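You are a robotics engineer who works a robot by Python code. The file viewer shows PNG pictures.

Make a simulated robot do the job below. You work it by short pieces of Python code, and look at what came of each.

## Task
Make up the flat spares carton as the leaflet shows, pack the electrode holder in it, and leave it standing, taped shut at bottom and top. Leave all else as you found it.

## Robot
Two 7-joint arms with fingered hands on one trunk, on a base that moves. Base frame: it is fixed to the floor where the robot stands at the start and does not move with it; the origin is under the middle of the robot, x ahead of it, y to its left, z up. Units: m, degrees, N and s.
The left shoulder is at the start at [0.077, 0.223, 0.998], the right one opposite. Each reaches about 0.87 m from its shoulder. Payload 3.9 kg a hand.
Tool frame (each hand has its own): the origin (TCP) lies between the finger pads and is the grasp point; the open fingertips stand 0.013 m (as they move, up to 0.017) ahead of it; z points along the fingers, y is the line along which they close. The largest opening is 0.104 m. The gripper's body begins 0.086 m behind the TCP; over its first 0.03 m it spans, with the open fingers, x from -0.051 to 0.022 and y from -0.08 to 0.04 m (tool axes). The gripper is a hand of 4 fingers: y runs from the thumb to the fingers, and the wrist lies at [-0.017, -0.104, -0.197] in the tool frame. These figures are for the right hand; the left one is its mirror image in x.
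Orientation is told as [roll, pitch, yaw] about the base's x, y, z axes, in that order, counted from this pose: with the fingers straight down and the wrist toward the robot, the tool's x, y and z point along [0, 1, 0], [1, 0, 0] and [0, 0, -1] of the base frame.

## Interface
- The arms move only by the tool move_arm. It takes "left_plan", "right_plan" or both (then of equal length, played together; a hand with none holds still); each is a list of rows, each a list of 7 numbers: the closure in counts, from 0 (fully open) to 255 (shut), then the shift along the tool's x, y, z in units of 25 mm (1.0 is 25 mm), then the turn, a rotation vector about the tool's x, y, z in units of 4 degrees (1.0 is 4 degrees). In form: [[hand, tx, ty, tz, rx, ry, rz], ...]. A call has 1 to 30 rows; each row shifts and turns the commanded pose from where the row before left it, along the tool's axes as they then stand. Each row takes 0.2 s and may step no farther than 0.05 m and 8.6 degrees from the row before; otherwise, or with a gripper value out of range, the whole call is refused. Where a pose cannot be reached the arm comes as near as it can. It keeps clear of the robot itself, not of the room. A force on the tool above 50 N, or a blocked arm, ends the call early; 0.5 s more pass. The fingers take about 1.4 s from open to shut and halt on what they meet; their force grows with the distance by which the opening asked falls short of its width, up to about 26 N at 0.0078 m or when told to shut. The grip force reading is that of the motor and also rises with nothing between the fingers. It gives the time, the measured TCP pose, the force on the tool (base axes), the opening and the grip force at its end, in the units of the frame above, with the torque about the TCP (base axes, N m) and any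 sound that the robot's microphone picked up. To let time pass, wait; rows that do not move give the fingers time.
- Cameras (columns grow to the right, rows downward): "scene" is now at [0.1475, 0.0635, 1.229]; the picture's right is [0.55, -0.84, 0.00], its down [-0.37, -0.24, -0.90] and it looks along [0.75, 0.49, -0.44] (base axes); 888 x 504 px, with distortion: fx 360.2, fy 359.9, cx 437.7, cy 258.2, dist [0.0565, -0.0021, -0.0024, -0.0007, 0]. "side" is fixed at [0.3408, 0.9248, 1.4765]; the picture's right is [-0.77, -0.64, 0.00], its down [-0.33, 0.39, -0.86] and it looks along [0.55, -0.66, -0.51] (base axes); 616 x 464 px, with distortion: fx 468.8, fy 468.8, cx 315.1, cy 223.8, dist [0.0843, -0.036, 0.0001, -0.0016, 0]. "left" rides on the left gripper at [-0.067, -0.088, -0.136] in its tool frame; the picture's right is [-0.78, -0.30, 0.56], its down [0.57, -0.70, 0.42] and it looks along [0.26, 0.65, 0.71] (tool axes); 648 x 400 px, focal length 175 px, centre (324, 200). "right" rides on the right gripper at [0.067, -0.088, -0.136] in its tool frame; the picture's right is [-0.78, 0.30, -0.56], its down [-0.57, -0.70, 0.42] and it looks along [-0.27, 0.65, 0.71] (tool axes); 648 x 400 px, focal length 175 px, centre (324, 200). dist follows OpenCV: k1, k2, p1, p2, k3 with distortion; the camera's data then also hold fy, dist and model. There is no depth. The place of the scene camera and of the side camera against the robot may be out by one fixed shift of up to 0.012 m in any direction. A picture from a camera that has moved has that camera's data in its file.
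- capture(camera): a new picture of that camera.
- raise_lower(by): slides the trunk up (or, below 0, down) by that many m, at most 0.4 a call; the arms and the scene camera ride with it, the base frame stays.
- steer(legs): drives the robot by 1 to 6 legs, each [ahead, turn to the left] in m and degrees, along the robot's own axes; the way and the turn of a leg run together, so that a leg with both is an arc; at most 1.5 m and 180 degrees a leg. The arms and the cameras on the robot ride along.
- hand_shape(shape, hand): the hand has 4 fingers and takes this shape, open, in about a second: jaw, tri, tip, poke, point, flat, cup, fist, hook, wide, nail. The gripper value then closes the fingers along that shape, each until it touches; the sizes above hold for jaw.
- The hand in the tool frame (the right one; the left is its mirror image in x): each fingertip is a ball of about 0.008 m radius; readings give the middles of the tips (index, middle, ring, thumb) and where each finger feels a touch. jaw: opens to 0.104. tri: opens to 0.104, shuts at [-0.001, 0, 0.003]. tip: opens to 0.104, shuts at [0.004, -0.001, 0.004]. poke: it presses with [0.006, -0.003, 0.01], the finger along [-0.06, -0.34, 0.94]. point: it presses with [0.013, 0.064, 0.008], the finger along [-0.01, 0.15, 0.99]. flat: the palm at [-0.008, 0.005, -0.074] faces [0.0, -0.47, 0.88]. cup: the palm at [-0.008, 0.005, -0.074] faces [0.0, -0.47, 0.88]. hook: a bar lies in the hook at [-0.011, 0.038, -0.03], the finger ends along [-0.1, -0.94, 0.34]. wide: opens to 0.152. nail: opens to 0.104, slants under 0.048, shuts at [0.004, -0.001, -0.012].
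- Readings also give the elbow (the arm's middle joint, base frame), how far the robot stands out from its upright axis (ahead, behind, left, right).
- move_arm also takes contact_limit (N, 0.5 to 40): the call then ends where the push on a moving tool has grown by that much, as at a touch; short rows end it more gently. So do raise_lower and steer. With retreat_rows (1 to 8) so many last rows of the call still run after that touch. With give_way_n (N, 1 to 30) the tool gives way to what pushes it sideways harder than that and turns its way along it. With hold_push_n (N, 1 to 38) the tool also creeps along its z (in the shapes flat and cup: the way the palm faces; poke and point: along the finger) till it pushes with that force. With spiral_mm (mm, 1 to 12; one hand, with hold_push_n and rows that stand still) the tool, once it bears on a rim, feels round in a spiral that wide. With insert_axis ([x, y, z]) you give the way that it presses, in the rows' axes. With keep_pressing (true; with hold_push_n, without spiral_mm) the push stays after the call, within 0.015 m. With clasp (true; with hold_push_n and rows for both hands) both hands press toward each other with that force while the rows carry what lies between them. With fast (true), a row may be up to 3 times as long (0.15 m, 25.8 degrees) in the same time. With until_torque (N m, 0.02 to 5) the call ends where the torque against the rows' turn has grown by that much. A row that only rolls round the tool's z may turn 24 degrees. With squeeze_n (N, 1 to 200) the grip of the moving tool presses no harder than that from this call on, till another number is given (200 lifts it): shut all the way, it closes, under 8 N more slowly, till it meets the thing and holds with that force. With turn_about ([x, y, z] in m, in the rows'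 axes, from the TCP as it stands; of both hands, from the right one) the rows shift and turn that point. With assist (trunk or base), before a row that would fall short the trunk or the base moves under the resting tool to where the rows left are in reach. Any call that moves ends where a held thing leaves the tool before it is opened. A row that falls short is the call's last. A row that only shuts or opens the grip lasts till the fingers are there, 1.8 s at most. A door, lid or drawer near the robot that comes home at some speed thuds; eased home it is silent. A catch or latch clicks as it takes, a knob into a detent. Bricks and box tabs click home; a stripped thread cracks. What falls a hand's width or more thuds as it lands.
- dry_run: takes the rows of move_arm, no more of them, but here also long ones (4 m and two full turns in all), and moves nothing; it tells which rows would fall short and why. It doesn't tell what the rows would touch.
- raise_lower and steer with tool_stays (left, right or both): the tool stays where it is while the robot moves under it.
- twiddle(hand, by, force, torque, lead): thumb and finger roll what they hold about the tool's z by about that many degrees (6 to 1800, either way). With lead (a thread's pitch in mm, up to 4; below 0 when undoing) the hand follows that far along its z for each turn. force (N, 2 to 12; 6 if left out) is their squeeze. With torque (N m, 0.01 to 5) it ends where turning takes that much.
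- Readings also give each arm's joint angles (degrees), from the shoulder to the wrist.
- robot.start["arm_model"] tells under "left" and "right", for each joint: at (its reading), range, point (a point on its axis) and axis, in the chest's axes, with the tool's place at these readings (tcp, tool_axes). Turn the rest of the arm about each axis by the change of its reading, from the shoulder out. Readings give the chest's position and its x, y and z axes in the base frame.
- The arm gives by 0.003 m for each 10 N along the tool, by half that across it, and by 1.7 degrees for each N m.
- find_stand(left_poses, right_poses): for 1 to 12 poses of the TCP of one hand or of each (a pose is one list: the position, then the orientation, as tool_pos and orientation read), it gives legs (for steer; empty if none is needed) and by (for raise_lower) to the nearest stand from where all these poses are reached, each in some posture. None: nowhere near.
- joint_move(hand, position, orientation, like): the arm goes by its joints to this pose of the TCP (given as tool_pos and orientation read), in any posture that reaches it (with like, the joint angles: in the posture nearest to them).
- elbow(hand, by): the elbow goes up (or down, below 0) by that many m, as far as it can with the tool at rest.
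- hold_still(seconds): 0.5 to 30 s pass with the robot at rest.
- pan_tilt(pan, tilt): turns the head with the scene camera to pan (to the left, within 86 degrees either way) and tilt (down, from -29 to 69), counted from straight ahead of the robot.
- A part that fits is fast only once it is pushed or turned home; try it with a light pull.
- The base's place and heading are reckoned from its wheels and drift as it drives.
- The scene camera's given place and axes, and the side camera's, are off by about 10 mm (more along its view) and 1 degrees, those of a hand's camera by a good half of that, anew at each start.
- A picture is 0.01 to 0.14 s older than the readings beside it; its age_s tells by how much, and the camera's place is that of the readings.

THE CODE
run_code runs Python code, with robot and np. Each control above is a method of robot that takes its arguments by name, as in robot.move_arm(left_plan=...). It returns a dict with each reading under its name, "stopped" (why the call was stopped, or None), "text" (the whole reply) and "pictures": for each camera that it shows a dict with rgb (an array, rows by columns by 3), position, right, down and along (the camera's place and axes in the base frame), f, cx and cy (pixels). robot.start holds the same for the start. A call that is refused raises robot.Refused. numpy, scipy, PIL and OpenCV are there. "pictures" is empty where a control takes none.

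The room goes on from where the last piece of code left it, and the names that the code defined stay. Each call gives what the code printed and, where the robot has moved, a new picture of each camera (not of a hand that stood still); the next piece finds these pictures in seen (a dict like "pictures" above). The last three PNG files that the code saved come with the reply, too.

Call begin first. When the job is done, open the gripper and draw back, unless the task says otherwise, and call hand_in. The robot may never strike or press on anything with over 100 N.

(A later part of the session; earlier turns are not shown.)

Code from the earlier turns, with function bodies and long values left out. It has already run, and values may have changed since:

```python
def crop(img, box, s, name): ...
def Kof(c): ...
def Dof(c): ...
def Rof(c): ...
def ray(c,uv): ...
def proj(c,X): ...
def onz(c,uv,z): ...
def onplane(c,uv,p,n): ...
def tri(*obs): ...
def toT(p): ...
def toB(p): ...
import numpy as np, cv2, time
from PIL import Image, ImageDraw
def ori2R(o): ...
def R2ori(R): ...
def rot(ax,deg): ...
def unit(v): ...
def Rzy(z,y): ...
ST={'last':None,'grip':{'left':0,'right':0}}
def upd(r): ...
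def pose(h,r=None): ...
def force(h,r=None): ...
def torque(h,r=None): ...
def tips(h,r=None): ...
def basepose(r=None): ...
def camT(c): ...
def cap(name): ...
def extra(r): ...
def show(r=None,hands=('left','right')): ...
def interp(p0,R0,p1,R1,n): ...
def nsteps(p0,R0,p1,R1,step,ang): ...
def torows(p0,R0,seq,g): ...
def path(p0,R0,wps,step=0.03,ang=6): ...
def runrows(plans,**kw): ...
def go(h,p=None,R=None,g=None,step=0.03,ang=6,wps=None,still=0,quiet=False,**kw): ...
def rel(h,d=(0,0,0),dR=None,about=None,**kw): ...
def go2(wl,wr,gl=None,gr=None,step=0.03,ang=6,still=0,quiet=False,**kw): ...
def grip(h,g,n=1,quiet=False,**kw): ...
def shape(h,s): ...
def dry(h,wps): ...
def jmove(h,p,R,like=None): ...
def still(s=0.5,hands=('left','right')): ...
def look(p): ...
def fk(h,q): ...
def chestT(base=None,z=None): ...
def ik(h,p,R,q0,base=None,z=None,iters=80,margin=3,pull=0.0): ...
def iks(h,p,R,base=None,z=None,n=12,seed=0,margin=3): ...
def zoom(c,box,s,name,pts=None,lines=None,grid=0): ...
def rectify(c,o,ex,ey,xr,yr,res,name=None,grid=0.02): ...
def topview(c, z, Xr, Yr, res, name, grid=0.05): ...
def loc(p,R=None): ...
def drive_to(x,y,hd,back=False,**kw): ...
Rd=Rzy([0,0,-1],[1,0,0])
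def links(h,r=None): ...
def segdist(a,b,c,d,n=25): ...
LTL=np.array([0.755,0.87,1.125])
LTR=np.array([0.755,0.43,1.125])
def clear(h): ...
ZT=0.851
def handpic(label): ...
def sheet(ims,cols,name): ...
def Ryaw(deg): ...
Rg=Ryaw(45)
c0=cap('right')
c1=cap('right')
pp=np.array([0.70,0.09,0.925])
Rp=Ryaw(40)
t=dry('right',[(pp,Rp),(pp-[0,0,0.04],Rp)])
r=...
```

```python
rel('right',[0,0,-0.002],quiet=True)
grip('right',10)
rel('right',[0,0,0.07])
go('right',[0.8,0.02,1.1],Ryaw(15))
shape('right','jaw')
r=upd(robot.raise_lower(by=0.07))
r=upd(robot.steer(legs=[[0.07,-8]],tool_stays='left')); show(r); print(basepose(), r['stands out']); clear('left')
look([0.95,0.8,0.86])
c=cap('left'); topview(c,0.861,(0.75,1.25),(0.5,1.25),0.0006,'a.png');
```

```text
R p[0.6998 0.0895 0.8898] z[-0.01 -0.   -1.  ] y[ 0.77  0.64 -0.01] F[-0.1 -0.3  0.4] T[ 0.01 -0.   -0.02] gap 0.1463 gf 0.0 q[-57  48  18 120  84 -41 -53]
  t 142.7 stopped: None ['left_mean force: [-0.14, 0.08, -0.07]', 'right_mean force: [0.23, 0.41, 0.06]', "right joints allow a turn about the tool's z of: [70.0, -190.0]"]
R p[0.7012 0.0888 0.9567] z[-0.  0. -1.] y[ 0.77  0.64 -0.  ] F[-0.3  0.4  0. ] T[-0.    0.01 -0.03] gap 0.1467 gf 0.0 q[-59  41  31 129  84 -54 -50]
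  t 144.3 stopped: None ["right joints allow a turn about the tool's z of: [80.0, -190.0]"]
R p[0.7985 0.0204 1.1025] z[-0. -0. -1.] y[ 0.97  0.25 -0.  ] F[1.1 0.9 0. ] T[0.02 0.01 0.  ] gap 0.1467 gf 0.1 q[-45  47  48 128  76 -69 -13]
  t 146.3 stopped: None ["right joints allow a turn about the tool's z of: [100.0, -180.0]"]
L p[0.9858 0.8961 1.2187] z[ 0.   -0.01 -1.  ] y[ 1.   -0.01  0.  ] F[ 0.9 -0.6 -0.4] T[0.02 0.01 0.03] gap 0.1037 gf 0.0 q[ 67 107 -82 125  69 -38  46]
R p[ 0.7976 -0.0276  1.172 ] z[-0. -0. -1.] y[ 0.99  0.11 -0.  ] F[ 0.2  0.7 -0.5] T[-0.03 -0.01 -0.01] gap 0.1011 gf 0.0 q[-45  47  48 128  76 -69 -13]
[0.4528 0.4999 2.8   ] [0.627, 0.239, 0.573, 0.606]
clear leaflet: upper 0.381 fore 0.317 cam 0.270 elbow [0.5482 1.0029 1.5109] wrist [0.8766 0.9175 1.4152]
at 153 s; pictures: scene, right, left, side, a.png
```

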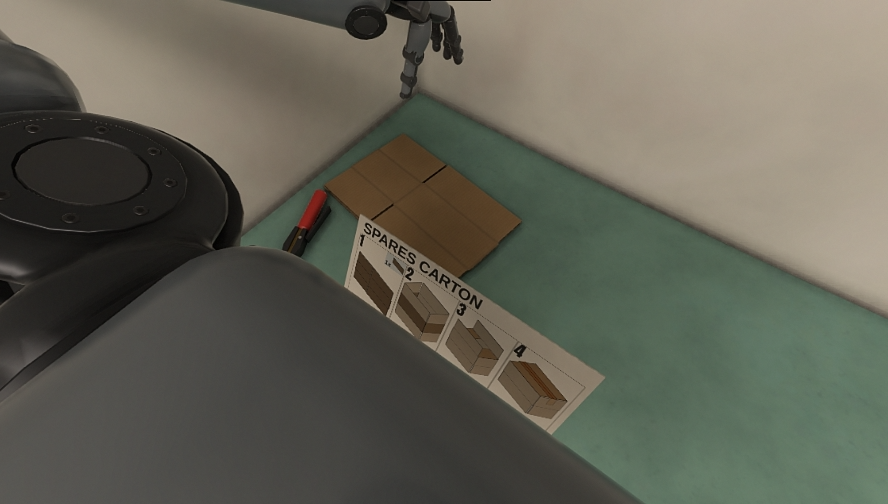

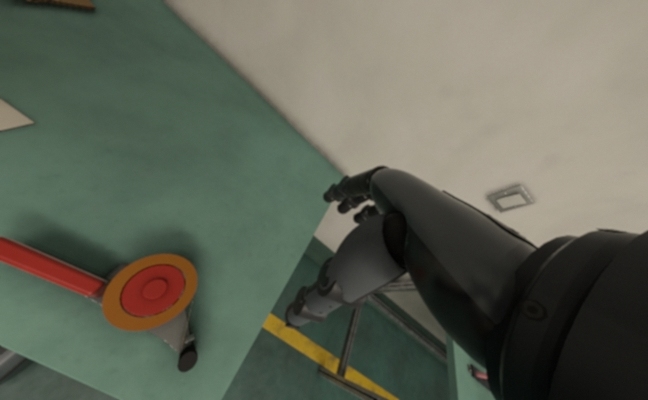

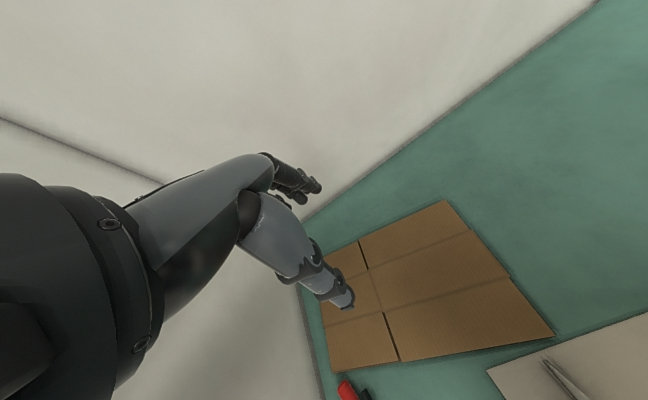

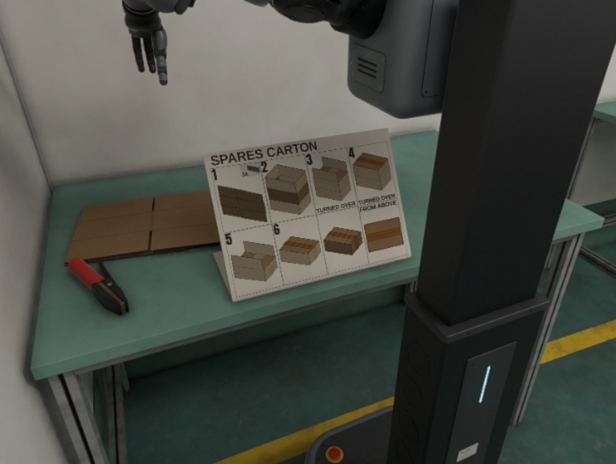

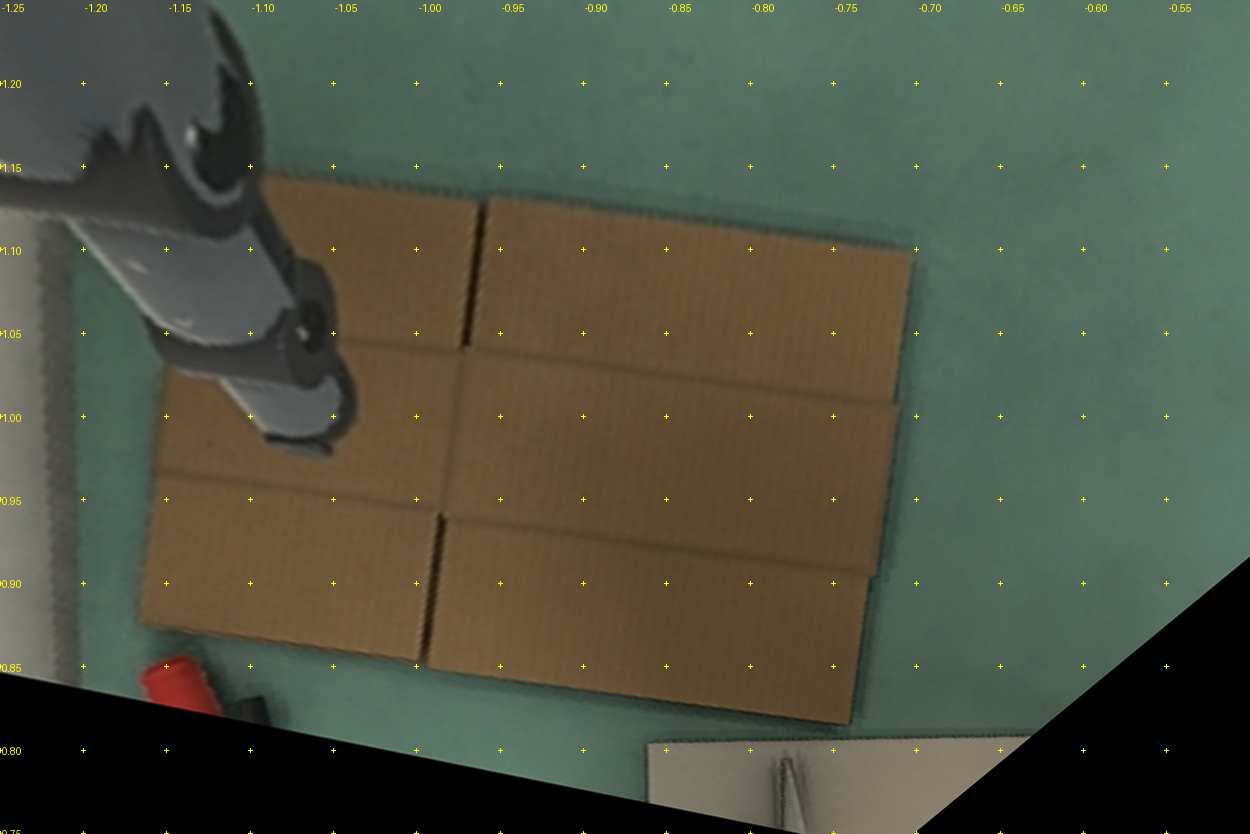

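```python
go('left',[0.985,0.96,1.02],Rd); clear('left')
go('left',[0.985,0.96,0.90],Rd); clear('left')
r=go('left',[0.985,0.96,0.86],Rd,step=0.003,contact_limit=3); clear('left'); print(tips('left'))
```

```text
L p[0.9834 0.9613 1.0211] z[ 0.01 -0.   -1.  ] y[1.   0.   0.01] F[ 0.6 -0.8 -0.6] T[-0.    0.01  0.02] gap 0.1037 gf 0.0 q[ 42  89 -84 100  35 -16  66]
  t 155.1 stopped: None ["left joints allow a turn about the tool's z of: [10.0, -160.0]"]
clear leaflet: upper 0.353 fore 0.184 cam 0.145 elbow [0.5936 1.0077 1.4218] wrist [0.8759 0.9801 1.2156]
L p[0.9872 0.961  0.8991] z[-0.    0.01 -1.  ] y[ 1.  0. -0.] F[ 0.5 -0.2 -0.5] T[ 0.01 -0.    0.  ] gap 0.1037 gf 0.1 q[ 28  69 -75  77  22 -10  69]
  t 156.7 stopped: None ["left joints allow a turn about the tool's z of: [60.0, -130.0]"]
clear leaflet: upper 0.266 fore 0.124 cam 0.172 elbow [0.6112 0.9819 1.319 ] wrist [0.8795 0.9789 1.0949]
L p[0.9861 0.9588 0.8757] z[-0.  0. -1.] y[1. 0. 0.] F[0.3 0.6 1.5] T[ 0.02 -0.07  0.01] gap 0.1037 gf 0.1 q[ 26  64 -73  72  20  -9  68]
  t 159.4 stopped: stopped in row 11 (left hand): the force on the tool changed by as much as was asked; the commanded pose now lies on the row's line, as far along as the tool got ['left_touch: [-, [0.01, 0.0632, 0.0117], -, -]', "left joints allow a turn about the tool's z of: [50.0, -130.0]", "stopped in row 11 (left hand): the force on the tool changed by as much as was asked; the commanded pose now lies on the row's line, as far along as the tool got"]
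clear leaflet: upper 0.246 fore 0.112 cam 0.184 elbow [0.6115 0.9717 1.297 ] wrist [0.8781 0.9766 1.0712]
[[1.0448 0.9465 0.8728]
 [1.0469 0.9702 0.8717]
 [1.0459 0.9935 0.8762]
 [0.9259 0.9582 0.8745]]
at 159 s; pictures: scene, left, side
```

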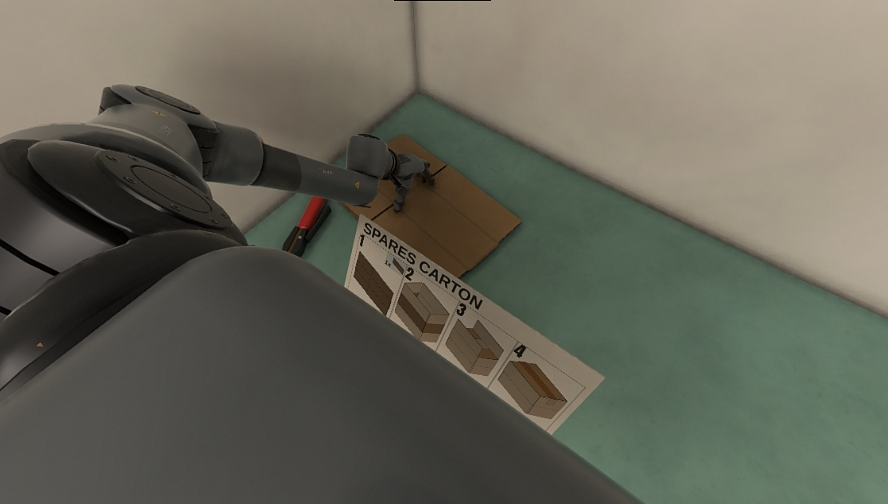

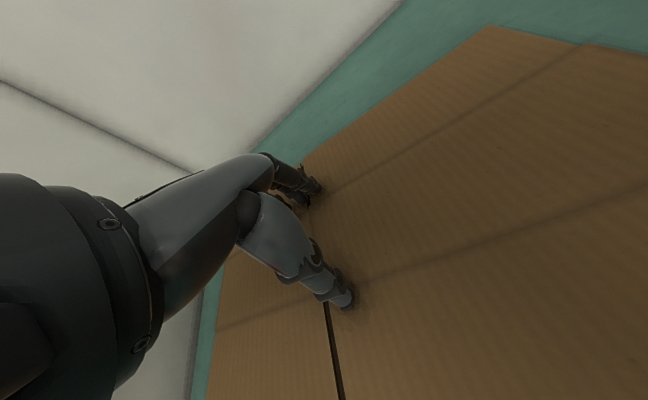

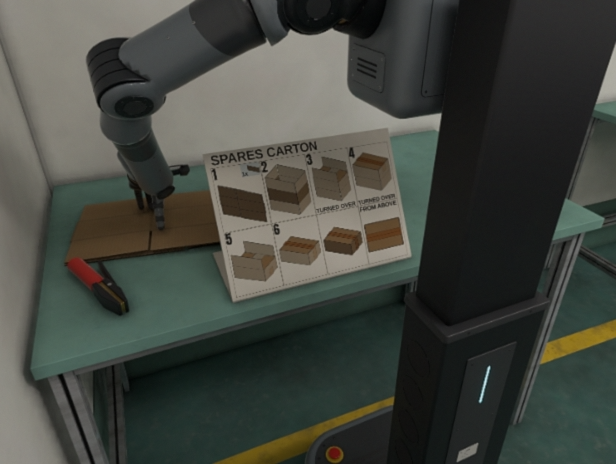

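```python
def caps(h,q=None,base=None,z=None):
    q=ST['last'][h+'_joint angles'] if q is None else q
    p,R,pts,axs=fk(h,q); c,Rc=chestT(base,z); pts=c+pts@Rc.T; axs=axs@Rc.T; p=c+Rc@p; R=Rc@R
    fe=pts[4]+axs[4]*((pts[5]-pts[4])@axs[4]); s=1 if h=='right' else -1
    T=lambda v:p+R@np.array([v[0]*s,v[1],v[2]])
    return {'upper':(pts[1],pts[3],0.06),'elbow':(pts[3],pts[4],0.055),'fore':(pts[4],fe,0.045),'wrist':(fe,pts[5],0.045),'hand':(pts[5],T([-0.015,-0.06,-0.135]),0.045),'cam':(T([0.067,-0.088,-0.136]),T([0.067,-0.1,-0.15]),0.025),'palm':(T([-0.012,-0.06,-0.125]),T([-0.012,0.03,-0.085]),0.038)}
LBL=np.array([0.60,0.86,0.86]);LBR=np.array([0.605,0.44,0.86])
def clr(h,q=None,base=None,z=None):
    C=caps(h,q,base,z); out={}
    for k,(a,b,r) in C.items():
        out[k]=min(segdist(a,b,LTL,LTR),segdist(a,b,LTR,LBR),segdist(a,b,LTL,LBL))-r
    k=min(out,key=out.get)
    wall=min(min(1.205-max(a[1],b[1]),1.31-max(a[0],b[0]))-r for a,b,r in C.values())
    tab=min([min(x[2] for x in np.linspace(a,b,8) if x[0]>0.57-r and x[1]>-0.12-r)-r-ZT for a,b,r in C.values() if any(x[0]>0.57-r and x[1]>-0.12-r for x in np.linspace(a,b,8))]+[1])
    return k,round(out[k],3),round(wall,3),round(tab,3)
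def clear(h): print('  leaflet/wall/table',clr(h),'elbow',links(h)[1])
clear('left')
rel('left',[0,0,0.01],quiet=True)
r=upd(robot.elbow(hand='left',by=0.1)); show(r,'left'); clear('left')
q=np.array(r['left_joint angles'])
for P_ in [(1.03,0.96),(1.03,0.85),(1.03,0.75),(1.03,0.65),(1.03,0.55),(1.03,0.45)]:
    q,e,pts=ik('left',[P_[0],P_[1],0.872],Rd,q); print(P_,round(e,4),q.round(),clr('left',q))
```

```text
leaflet/wall/table ('fore', np.float64(0.054), np.float64(0.164), np.float64(0.071)) elbow [0.6115 0.9717 1.297 ]
L p[0.9844 0.9603 0.8843] z[ 0.    0.01 -1.  ] y[ 1. -0. -0.] F[ 0.3 -0.4 -0.5] T[-0.02 -0.03  0.01] gap 0.1038 gf 0.1 q[ 29  67 -78  72  12  -7  79]
  t 160.9 stopped: None ['left hand out of reach, approached as far as the arm can: row 1']
  leaflet/wall/table ('fore', np.float64(0.063), np.float64(0.157), np.float64(0.081)) elbow [0.6169 0.9765 1.3133]
(1.03, 0.96) 0.0 [ 40.  58. -90.  58.  22.  -2.  77.] ('fore', np.float64(0.061), np.float64(0.179), np.float64(0.068))
(1.03, 0.85) 0.0 [ 35.  55. -80.  72.  14. -19.  79.] ('fore', np.float64(0.002), np.float64(0.207), np.float64(0.068))
(1.03, 0.75) 0.0 [ 35.  48. -79.  77.   9. -32.  82.] ('fore', np.float64(-0.017), np.float64(0.212), np.float64(0.068))
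(1.03, 0.65) 0.0003 [ 37.  37. -80.  76.   7. -42.  84.] ('elbow', np.float64(-0.019), np.float64(0.212), np.float64(0.068))
(1.03, 0.55) 0.0 [ 40.  23. -81.  69.   6. -49.  86.] ('elbow', np.float64(-0.025), np.float64(0.212), np.float64(0.068))
(1.03, 0.45) 0.0 [ 44.   6. -83.  53.   7. -51.  88.] ('elbow', np.float64(-0.021), np.float64(0.212), np.float64(0.068))
at 161 s; pictures: scene, left, side
```

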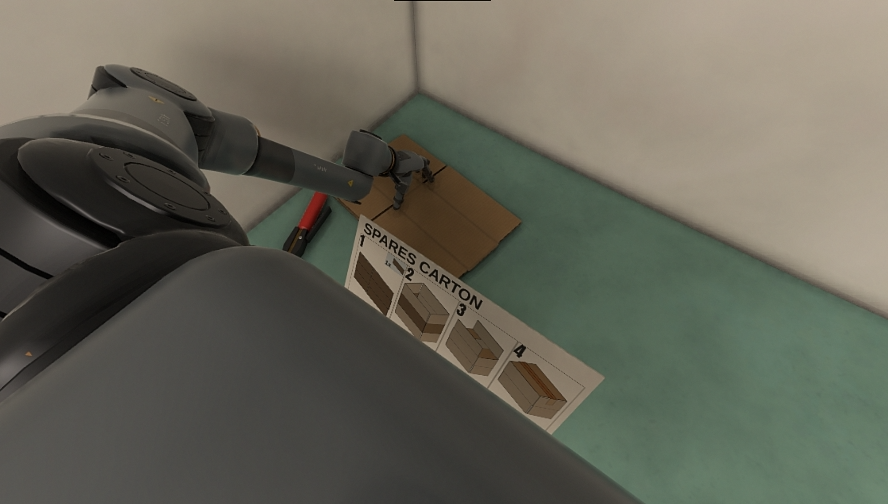

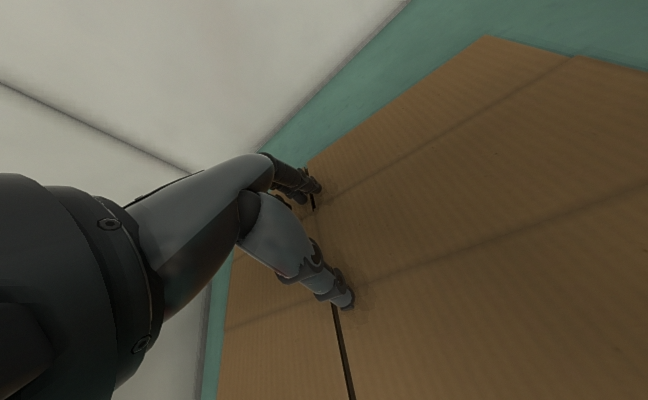

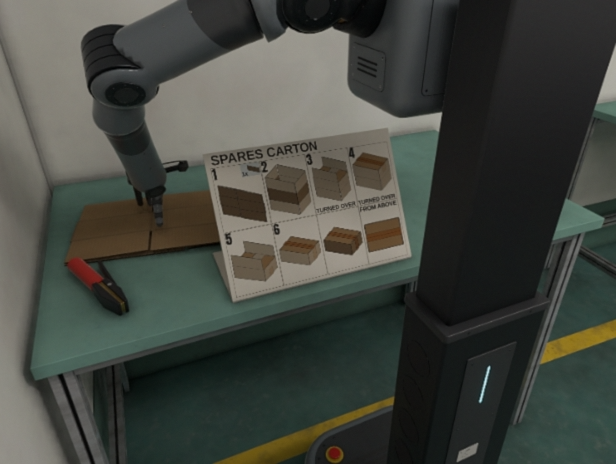

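```python
r=go('left',[0.985,0.96,0.86],Rd,step=0.003,contact_limit=3)
p,R=pose('left')
r=go('left',wps=[(p+[0.03,0,0],R),(p+[0.045,-0.03,0],R)],step=0.006,hold_push_n=4); clear('left')
r=rel('left',[0,0,0.04])
c=cap('left'); 
q=np.array(r['left_joint angles'])
for P_ in [(1.0,1.0),(1.0,1.06),(1.0,1.1)]:
    q,e,pts=ik('left',[P_[0],P_[1],0.872],Rd,q); print(P_,round(e,4),q.round(),clr('left',q))
c=cap('scene'); topview(c,0.876,(0.75,1.25),(0.5,1.25),0.0008,'a.png');
```

```text
L p[0.9852 0.9605 0.8764] z[ 0.  0. -1.] y[ 1. -0.  0.] F[-0.   0.9  0.5] T[-0.01 -0.04 -0.01] gap 0.1038 gf 0.1 q[ 28  65 -77  70  12  -6  78]
  t 162.6 stopped: stopped in row 6 (left hand): the force on the tool changed by as much as was asked; the commanded pose now lies on the row's line, as far along as the tool got ['left_touch: [-, [0.0106, 0.0637, 0.0116], -, -]', "left joints allow a turn about the tool's z of: [50.0, -130.0]", "stopped in row 6 (left hand): the force on the tool changed by as much as was asked; the commanded pose now lies on the row's line, as far along as the tool got"]
L p[1.0297 0.9315 0.8742] z[ 0.01  0.   -1.  ] y[1.   0.01 0.01] F[-1.2  2.7  3.5] T[ 0.03 -0.23  0.15] gap 0.1039 gf 0.0 q[ 37  59 -85  64  18  -8  78]
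  t 165.3 stopped: None ['left_touch: [-, [0.0108, 0.0631, 0.0118], -, -]', "left joints allow a turn about the tool's z of: [40.0, -110.0]"]
  leaflet/wall/table ('fore', np.float64(0.046), np.float64(0.185), np.float64(0.071)) elbow [0.6576 0.9493 1.2976]
L p[1.0288 0.9294 0.9127] z[-0. -0. -1.] y[ 1. -0.  0.] F[-0.5  0.2 -0.1] T[-0.01  0.    0.  ] gap 0.1039 gf 0.0 q[ 42  66 -89  74  21 -11  78]
  t 166.2 stopped: None ["left joints allow a turn about the tool's z of: [60.0, -120.0]"]
(1.0, 1.0) 0.0 [ 35.  62. -87.  58.  20.   2.  76.] ('fore', np.float64(0.084), np.float64(0.143), np.float64(0.068))
(1.0, 1.06) 0.0001 [  39.   57. -100.   40.   26.   16.   79.] ('elbow', np.float64(0.109), np.float64(0.083), np.float64(0.068))
(1.0, 1.1) 0.0042 [  43.   44. -144.   18.   67.   32.   80.] ('elbow', np.float64(0.076), np.float64(0.047), np.float64(0.07))
at 166 s; pictures: scene, left, side, a.png
```

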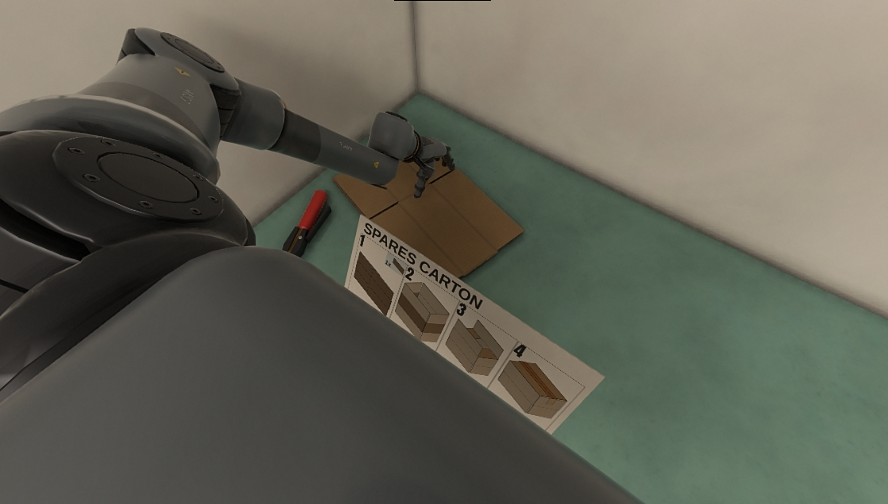

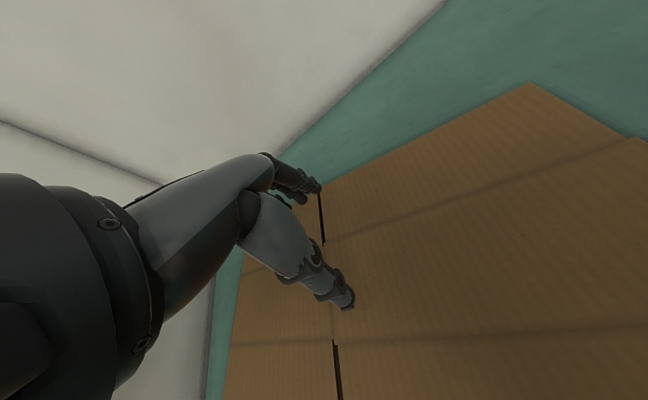

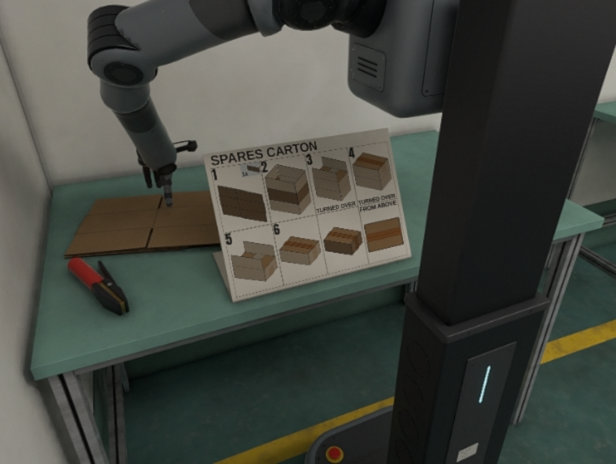

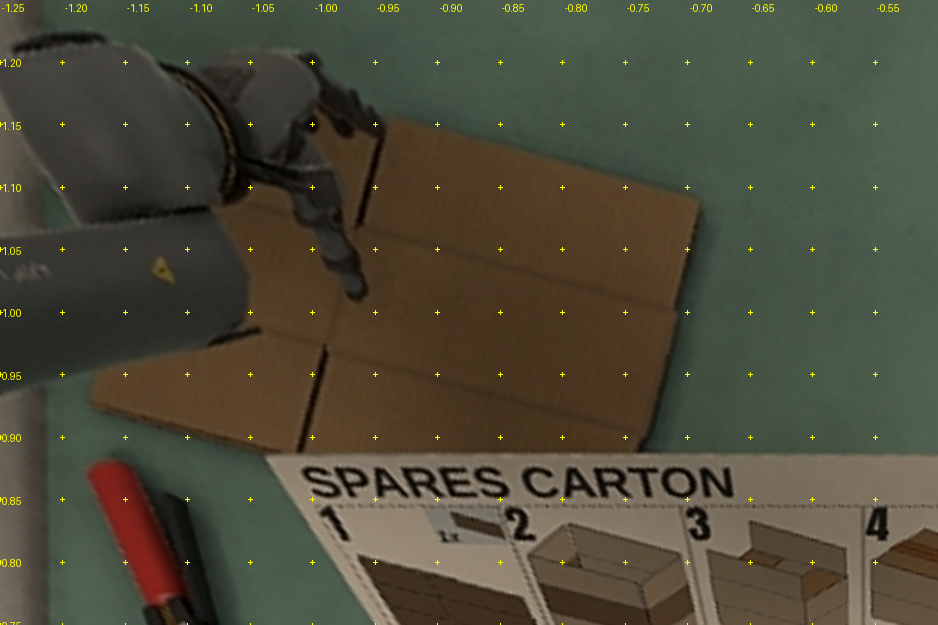

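```python
def Rpress(yaw,t=1.5): return Ryaw(yaw)@rot('x',-t)
R_=Rpress(-5); print((R_@np.array(r['left_fingertips']).T).T)
go('left',[0.99,0.97,0.89],R_,quiet=True)
r=go('left',[0.99,0.97,0.86],R_,step=0.003,contact_limit=4)
c=cap('left'); topview(c,0.861,(0.75,1.25),(0.5,1.25),0.0008,'a.png');
```

```text
[[ 0.0575 -0.0175 -0.0014]
 [ 0.0616  0.006  -0.0024]
 [ 0.0627  0.0293  0.002 ]
 [-0.06    0.0047 -0.0028]]
L p[0.9921 0.9691 0.8739] z[ 0.03 -0.   -1.  ] y[ 1.   -0.09  0.03] F[-0.  -1.3  2.5] T[-0.02  0.09 -0.04] gap 0.1039 gf 0.0 q[ 29  63 -78  64  14   0  73]
  t 169.4 stopped: stopped in row 8 (left hand): the force on the tool changed by as much as was asked; the commanded pose now lies on the row's line, as far along as the tool got ['left_touch: [-, -, -, [-0.0003, -0.061, 0.0073]]', "left joints allow a turn about the tool's z of: [40.0, -130.0]", "stopped in row 8 (left hand): the force on the tool changed by as much as was asked; the commanded pose now lies on the row's line, as far along as the tool got"]
at 169 s; pictures: scene, left, side, a.png
```

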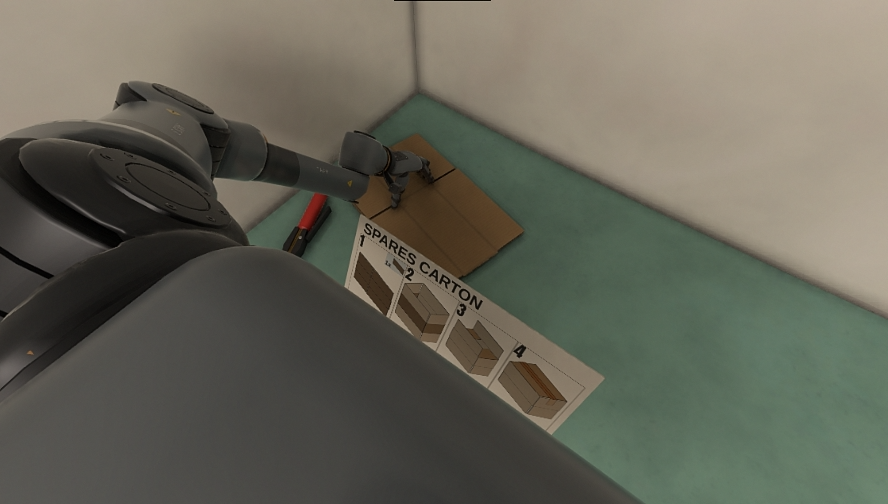

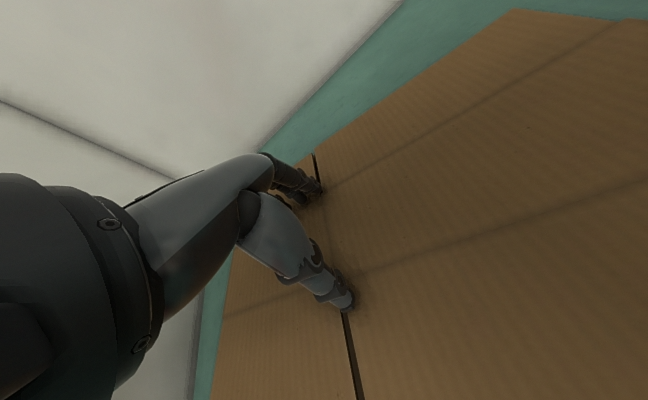

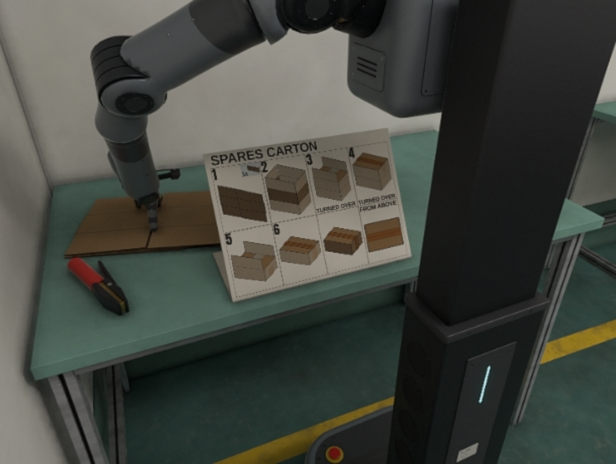

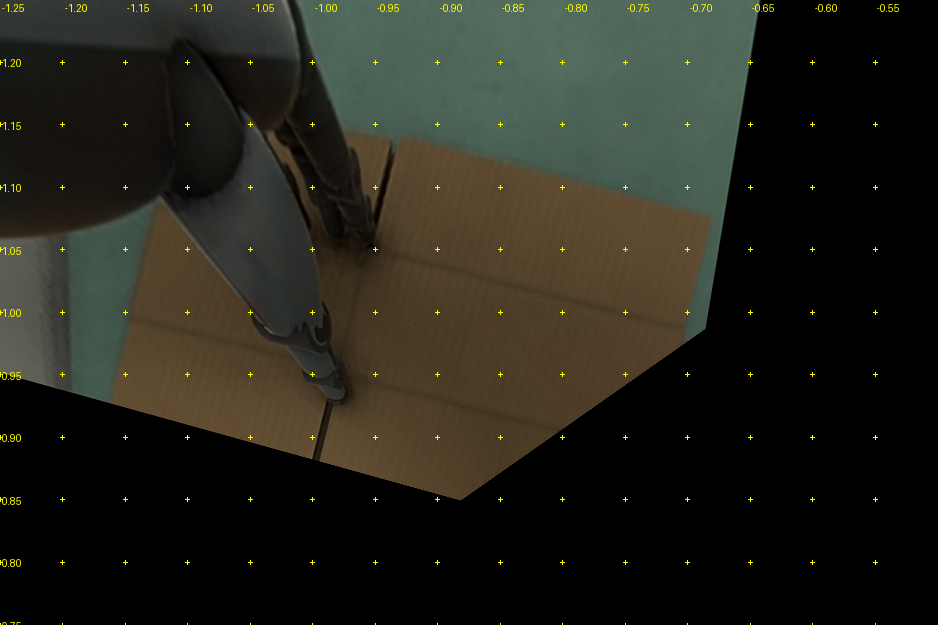

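```python
p,R=pose('left')
r=go('left',p,Rpress(-5,1.1),hold_push_n=7,still=3)
p,R=pose('left')
r=go('left',p+[0.025,-0.02,0],rot('z',14)@R,step=0.004,ang=1.5,hold_push_n=7); clear('left')
c=cap('left'); topview(c,0.861,(0.75,1.25),(0.5,1.25),0.0008,'a.png');
```

```text
L p[0.9922 0.969  0.8738] z[ 0.03 -0.   -1.  ] y[ 1.   -0.09  0.03] F[-2.3 -0.9  6.8] T[ 0.03 -0.32 -0.1 ] gap 0.0946 gf 0.2 q[ 29  63 -79  64  14   1  73]
  t 170.7 stopped: None ['left_mean force: [-1.27, -0.25, 5.79]', 'left_touch: [-, [0.0073, 0.0636, 0.0116], -, [-0.0003, -0.0593, 0.0081]]', 'right_mean force: [0.21, -0.27, 0.02]', "left joints allow a turn about the tool's z of: [40.0, -130.0]"]
L p[1.0154 0.952  0.8737] z[ 0.02  0.02 -1.  ] y[0.99 0.15 0.02] F[-1.8  1.7  6.6] T[ 0.05 -0.05 -0.03] gap 0.0941 gf 0.0 q[ 29  59 -73  67  15 -15  79]
  t 173.7 stopped: None ['left_touch: [-, [0.0072, 0.0633, 0.0111], -, [-0.0038, -0.0621, 0.0088]]', "left joints allow a turn about the tool's z of: [50.0, -100.0]"]
  leaflet/wall/table ('fore', np.float64(0.039), np.float64(0.182), np.float64(0.07)) elbow [0.6308 0.9548 1.2835]
at 175 s; pictures: scene, left, side, a.png
```

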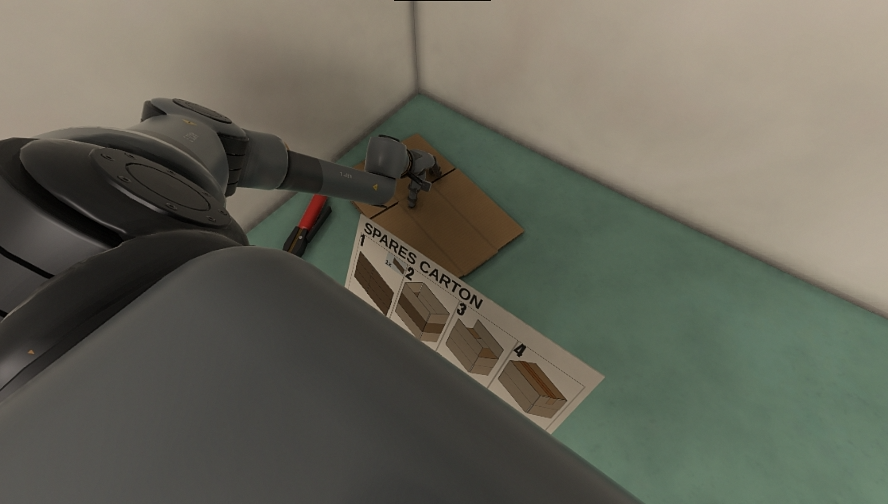

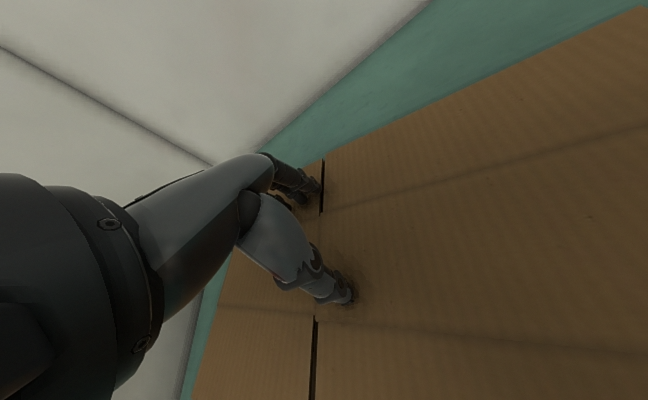

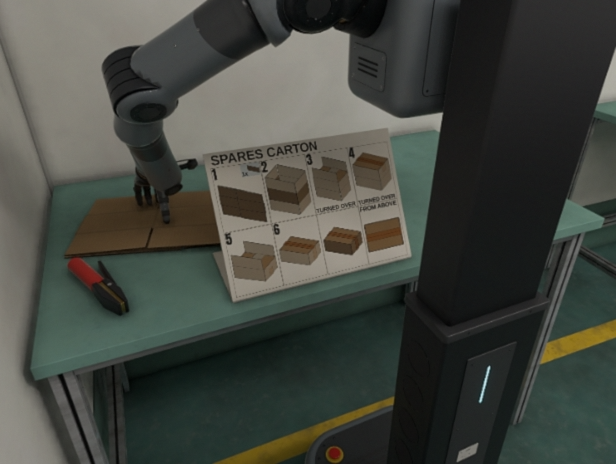

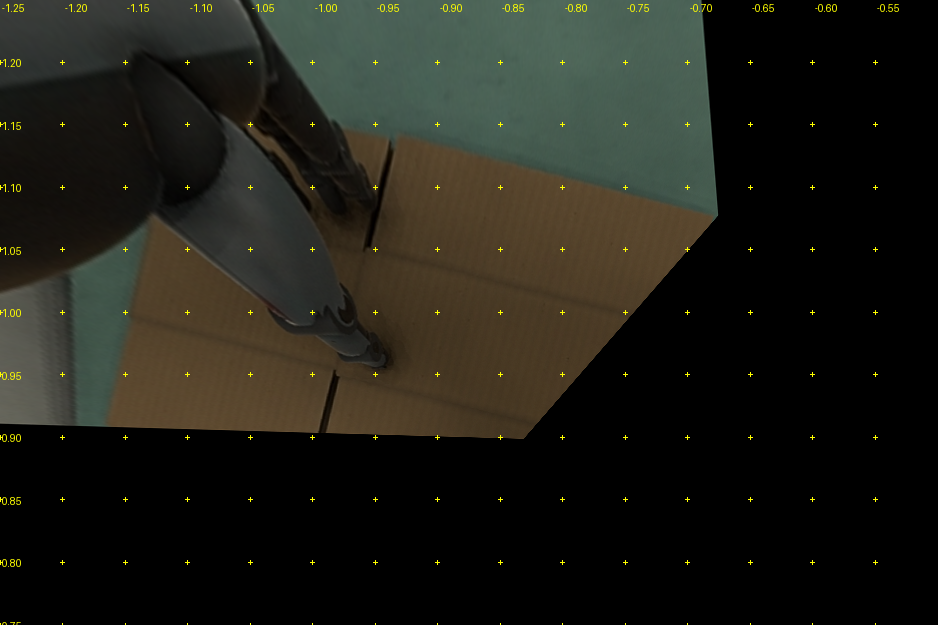

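```python
rel('left',[0,0,0.05],quiet=True)
go('left',[0.97,0.93,1.2],Rd); clear('left')
c=cap('left'); topview(c,0.861,(0.75,1.25),(0.5,1.25),0.0008,'a.png');
shape('right','flat'); r=still(1.0,'right'); print(r['right_fingertips'])
for yaw in (60,75,90):
  for zc in (1.42,1.33):
    R_=Ryaw(yaw); tp=np.array([0.96,0.76,0.872]); p=tp-R_@np.array([-0.011,0.105,-0.02])
    s=iks('right',p,R_,z=zc)
    print(yaw,zc,[(round(m),q.round().tolist(),clr('right',q,z=zc)) for m,q,pts in s[:2]])
```

```text
L p[0.9706 0.9311 1.1992] z[ 0. -0. -1.] y[1. 0. 0.] F[-0.8 -0.2 -1.3] T[0.01 0.   0.01] gap 0.0971 gf 0.1 q[ 55 109 -75 123  70 -33  43]
  t 180.2 stopped: None ["left joints allow a turn about the tool's z of: [190.0, -140.0]"]
  leaflet/wall/table ('fore', np.float64(0.213), np.float64(0.142), np.float64(0.395)) elbow [0.5343 1.0029 1.513 ]
R p[ 0.7966 -0.0267  1.1716] z[-0. -0. -1.] y[ 0.99  0.11 -0.  ] F[ 0.2 -0.7  0.3] T[ 0.01 -0.    0.  ] gap 0.0 gf 0.2 q[-45  47  48 128  76 -69 -13]
  t 184.8 stopped: None ['left_mean force: [0.09, -0.14, 0.09]', 'right_mean force: [0.31, 0.01, 0.03]']
[[0.0166, 0.0952, -0.0242], [-0.0114, 0.1063, -0.0188], [-0.0387, 0.0967, -0.0232], [0.0409, 0.0555, -0.0478]]
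60 1.42 [(33, [38.0, 10.0, -84.0, 68.0, 20.0, -31.0, 33.0], ('fore', np.float64(-0.02), np.float64(0.349), np.float64(0.048))), (30, [31.0, 7.0, -75.0, 67.0, 19.0, -35.0, 21.0], ('fore', np.float64(-0.033), np.float64(0.349), np.float64(0.048)))]
60 1.33 [(43, [50.0, 20.0, -90.0, 88.0, 25.0, -40.0, 45.0], ('fore', np.float64(0.021), np.float64(0.349), np.float64(0.048))), (39, [37.0, 16.0, -76.0, 87.0, 23.0, -47.0, 28.0], ('fore', np.float64(0.006), np.float64(0.349), np.float64(0.048)))]
75 1.42 [(34, [58.0, 11.0, -106.0, 65.0, 51.0, -14.0, 22.0], ('fore', np.float64(0.035), np.float64(0.33), np.float64(0.048))), (32, [39.0, 9.0, -76.0, 64.0, 48.0, -32.0, -9.0], ('fore', np.float64(-0.002), np.float64(0.33), np.float64(0.048)))]
75 1.33 [(42, [45.0, 19.0, -76.0, 84.0, 46.0, -41.0, 4.0], ('fore', np.float64(0.032), np.float64(0.33), np.float64(0.048))), (33, [30.0, 10.0, -58.0, 83.0, 38.0, -53.0, -12.0], ('fore', np.float64(0.011), np.float64(0.33), np.float64(0.048)))]
90 1.42 [(27, [48.0, 4.0, -73.0, 50.0, 80.0, -37.0, -48.0], ('elbow', np.float64(0.028), np.float64(0.299), np.float64(0.048))), (22, [40.0, -1.0, -56.0, 48.0, 64.0, -45.0, -53.0], ('elbow', np.float64(-0.003), np.float64(0.299), np.float64(0.048)))]
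90 1.33 [(40, [52.0, 17.0, -75.0, 75.0, 72.0, -42.0, -28.0], ('elbow', np.float64(0.053), np.float64(0.299), np.float64(0.048))), (39, [57.0, 16.0, -82.0, 52.0, -74.0, 37.0, 119.0], ('elbow', np.float64(0.087), np.float64(0.27), np.float64(0.048)))]
at 185 s; pictures: scene, right, left, side, a.png
```

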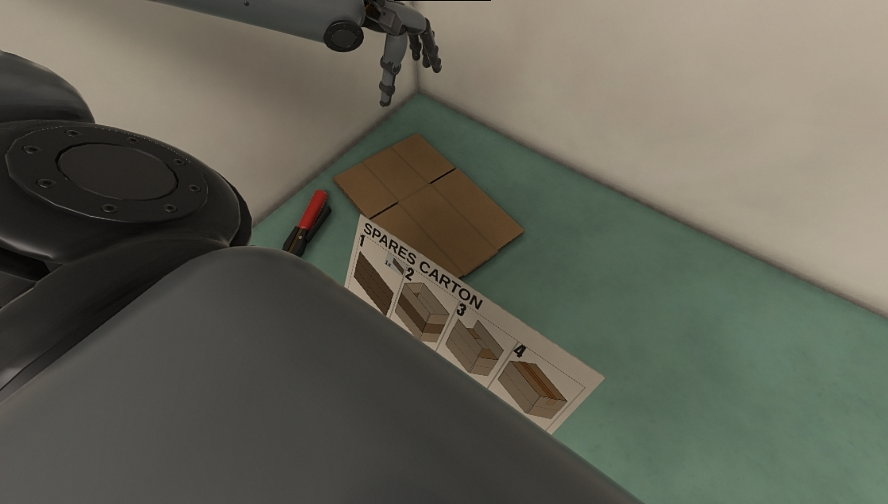

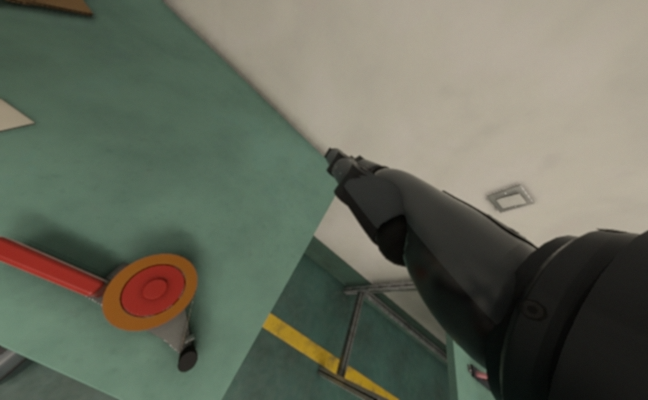

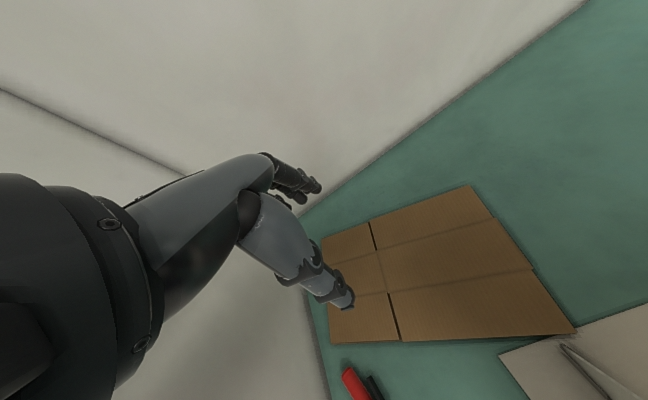

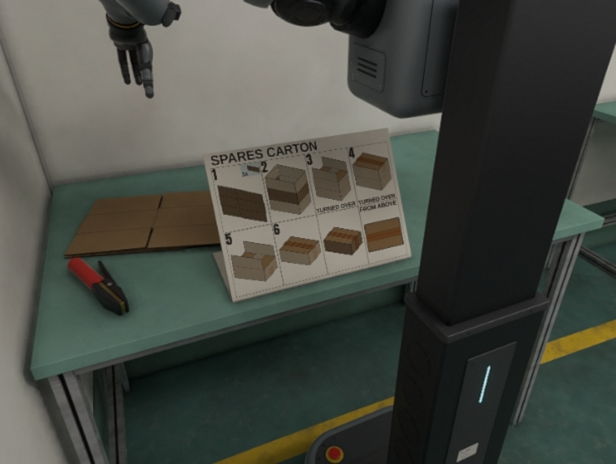

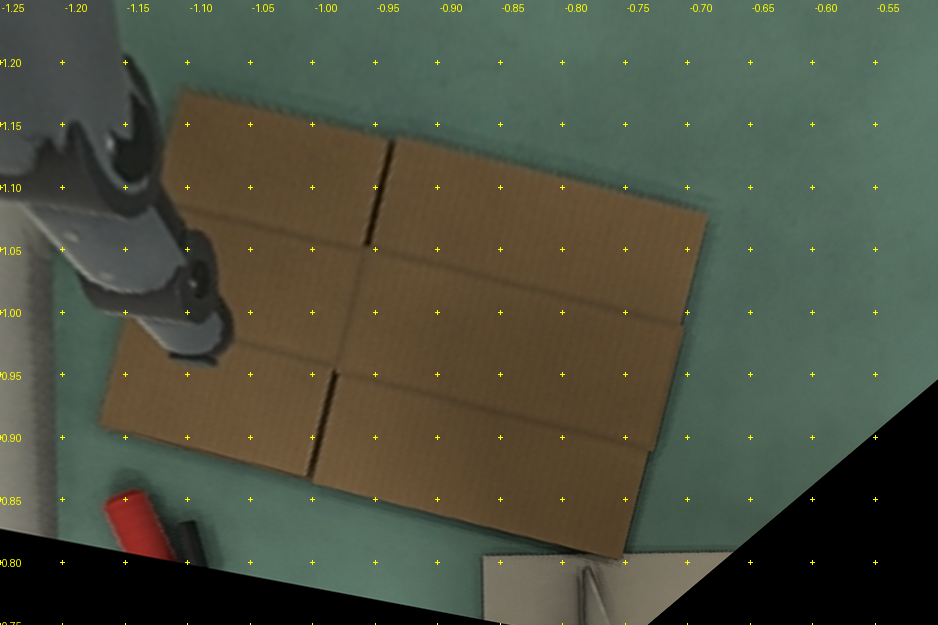

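```python
go('left',[0.95,0.9,1.33],Rd,quiet=True)
r=upd(robot.raise_lower(by=-0.10)); clear('left'); clear('right')
FT=np.array([-0.011,0.105,-0.02])
R_=Ryaw(88); tp=np.array([0.965,0.745,0.90]); p=tp-R_@FT
w=[(np.array([0.95,0.25,1.05]),Ryaw(60)),(np.array([0.96,0.45,0.98]),R_),(p,R_)]
t=dry('right',w); print(t)
if 'every row' in t:
    go('right',*w[0]); clear('right')
    go('right',*w[1]); clear('right')
    go('right',p+[0,-0.08,0.03],R_); clear('right')
```

```text
leaflet/wall/table ('palm', np.float64(0.232), np.float64(0.152), np.float64(0.427)) elbow [0.4994 0.9926 1.4411]
  leaflet/wall/table ('upper', np.float64(0.286), np.float64(0.441), np.float64(0.268)) elbow [0.374  0.0653 1.2003]
every row is in reach
right fingertips at the last pose, as now bent (base frame): [[1.175, 0.21, 0.904], [1.204, 0.205, 0.899], [1.224, 0.184, 0.904], [1.134, 0.188, 0.927]]
R p[0.9519 0.2503 1.0525] z[-0. -0. -1.] y[ 0.5   0.86 -0.  ] F[0.3 0.5 0.6] T[-0.02  0.02 -0.03] gap 0.0 gf 0.1 q[  4  66  -6 123  84 -68 -25]
  t 194.6 stopped: None ["right joints allow a turn about the tool's z of: [110.0, -170.0]"]
  leaflet/wall/table ('cam', np.float64(0.224), np.float64(0.295), np.float64(0.247)) elbow [0.591  0.0196 1.2055]
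R p[0.9593 0.4488 0.9772] z[-0. -0. -1.] y[ 0.03  1.   -0.  ] F[-0.5  0.1 -0.4] T[ 0.01 -0.   -0.01] gap 0.0 gf 0.0 q[ 30  44 -38 110  75 -71 -36]
  t 197.1 stopped: None ["right joints allow a turn about the tool's z of: [140.0, -160.0]"]
  leaflet/wall/table ('cam', np.float64(0.125), np.float64(0.292), np.float64(0.173)) elbow [0.7059 0.1178 1.1469]
R p[0.9522 0.5639 0.9102] z[ 0. -0. -1.] y[0.04 1.   0.  ] F[-0.4 -0.3 -0.2] T[-0.    0.01  0.  ] gap 0.0 gf 0.1 q[ 34  27 -51  97  61 -62 -31]
  t 198.9 stopped: None ["right joints allow a turn about the tool's z of: [110.0, -160.0]"]
  leaflet/wall/table ('fore', np.float64(0.065), np.float64(0.302), np.float64(0.105)) elbow [0.7276 0.1987 1.1144]
at 199 s; pictures: scene, right, left, side
```

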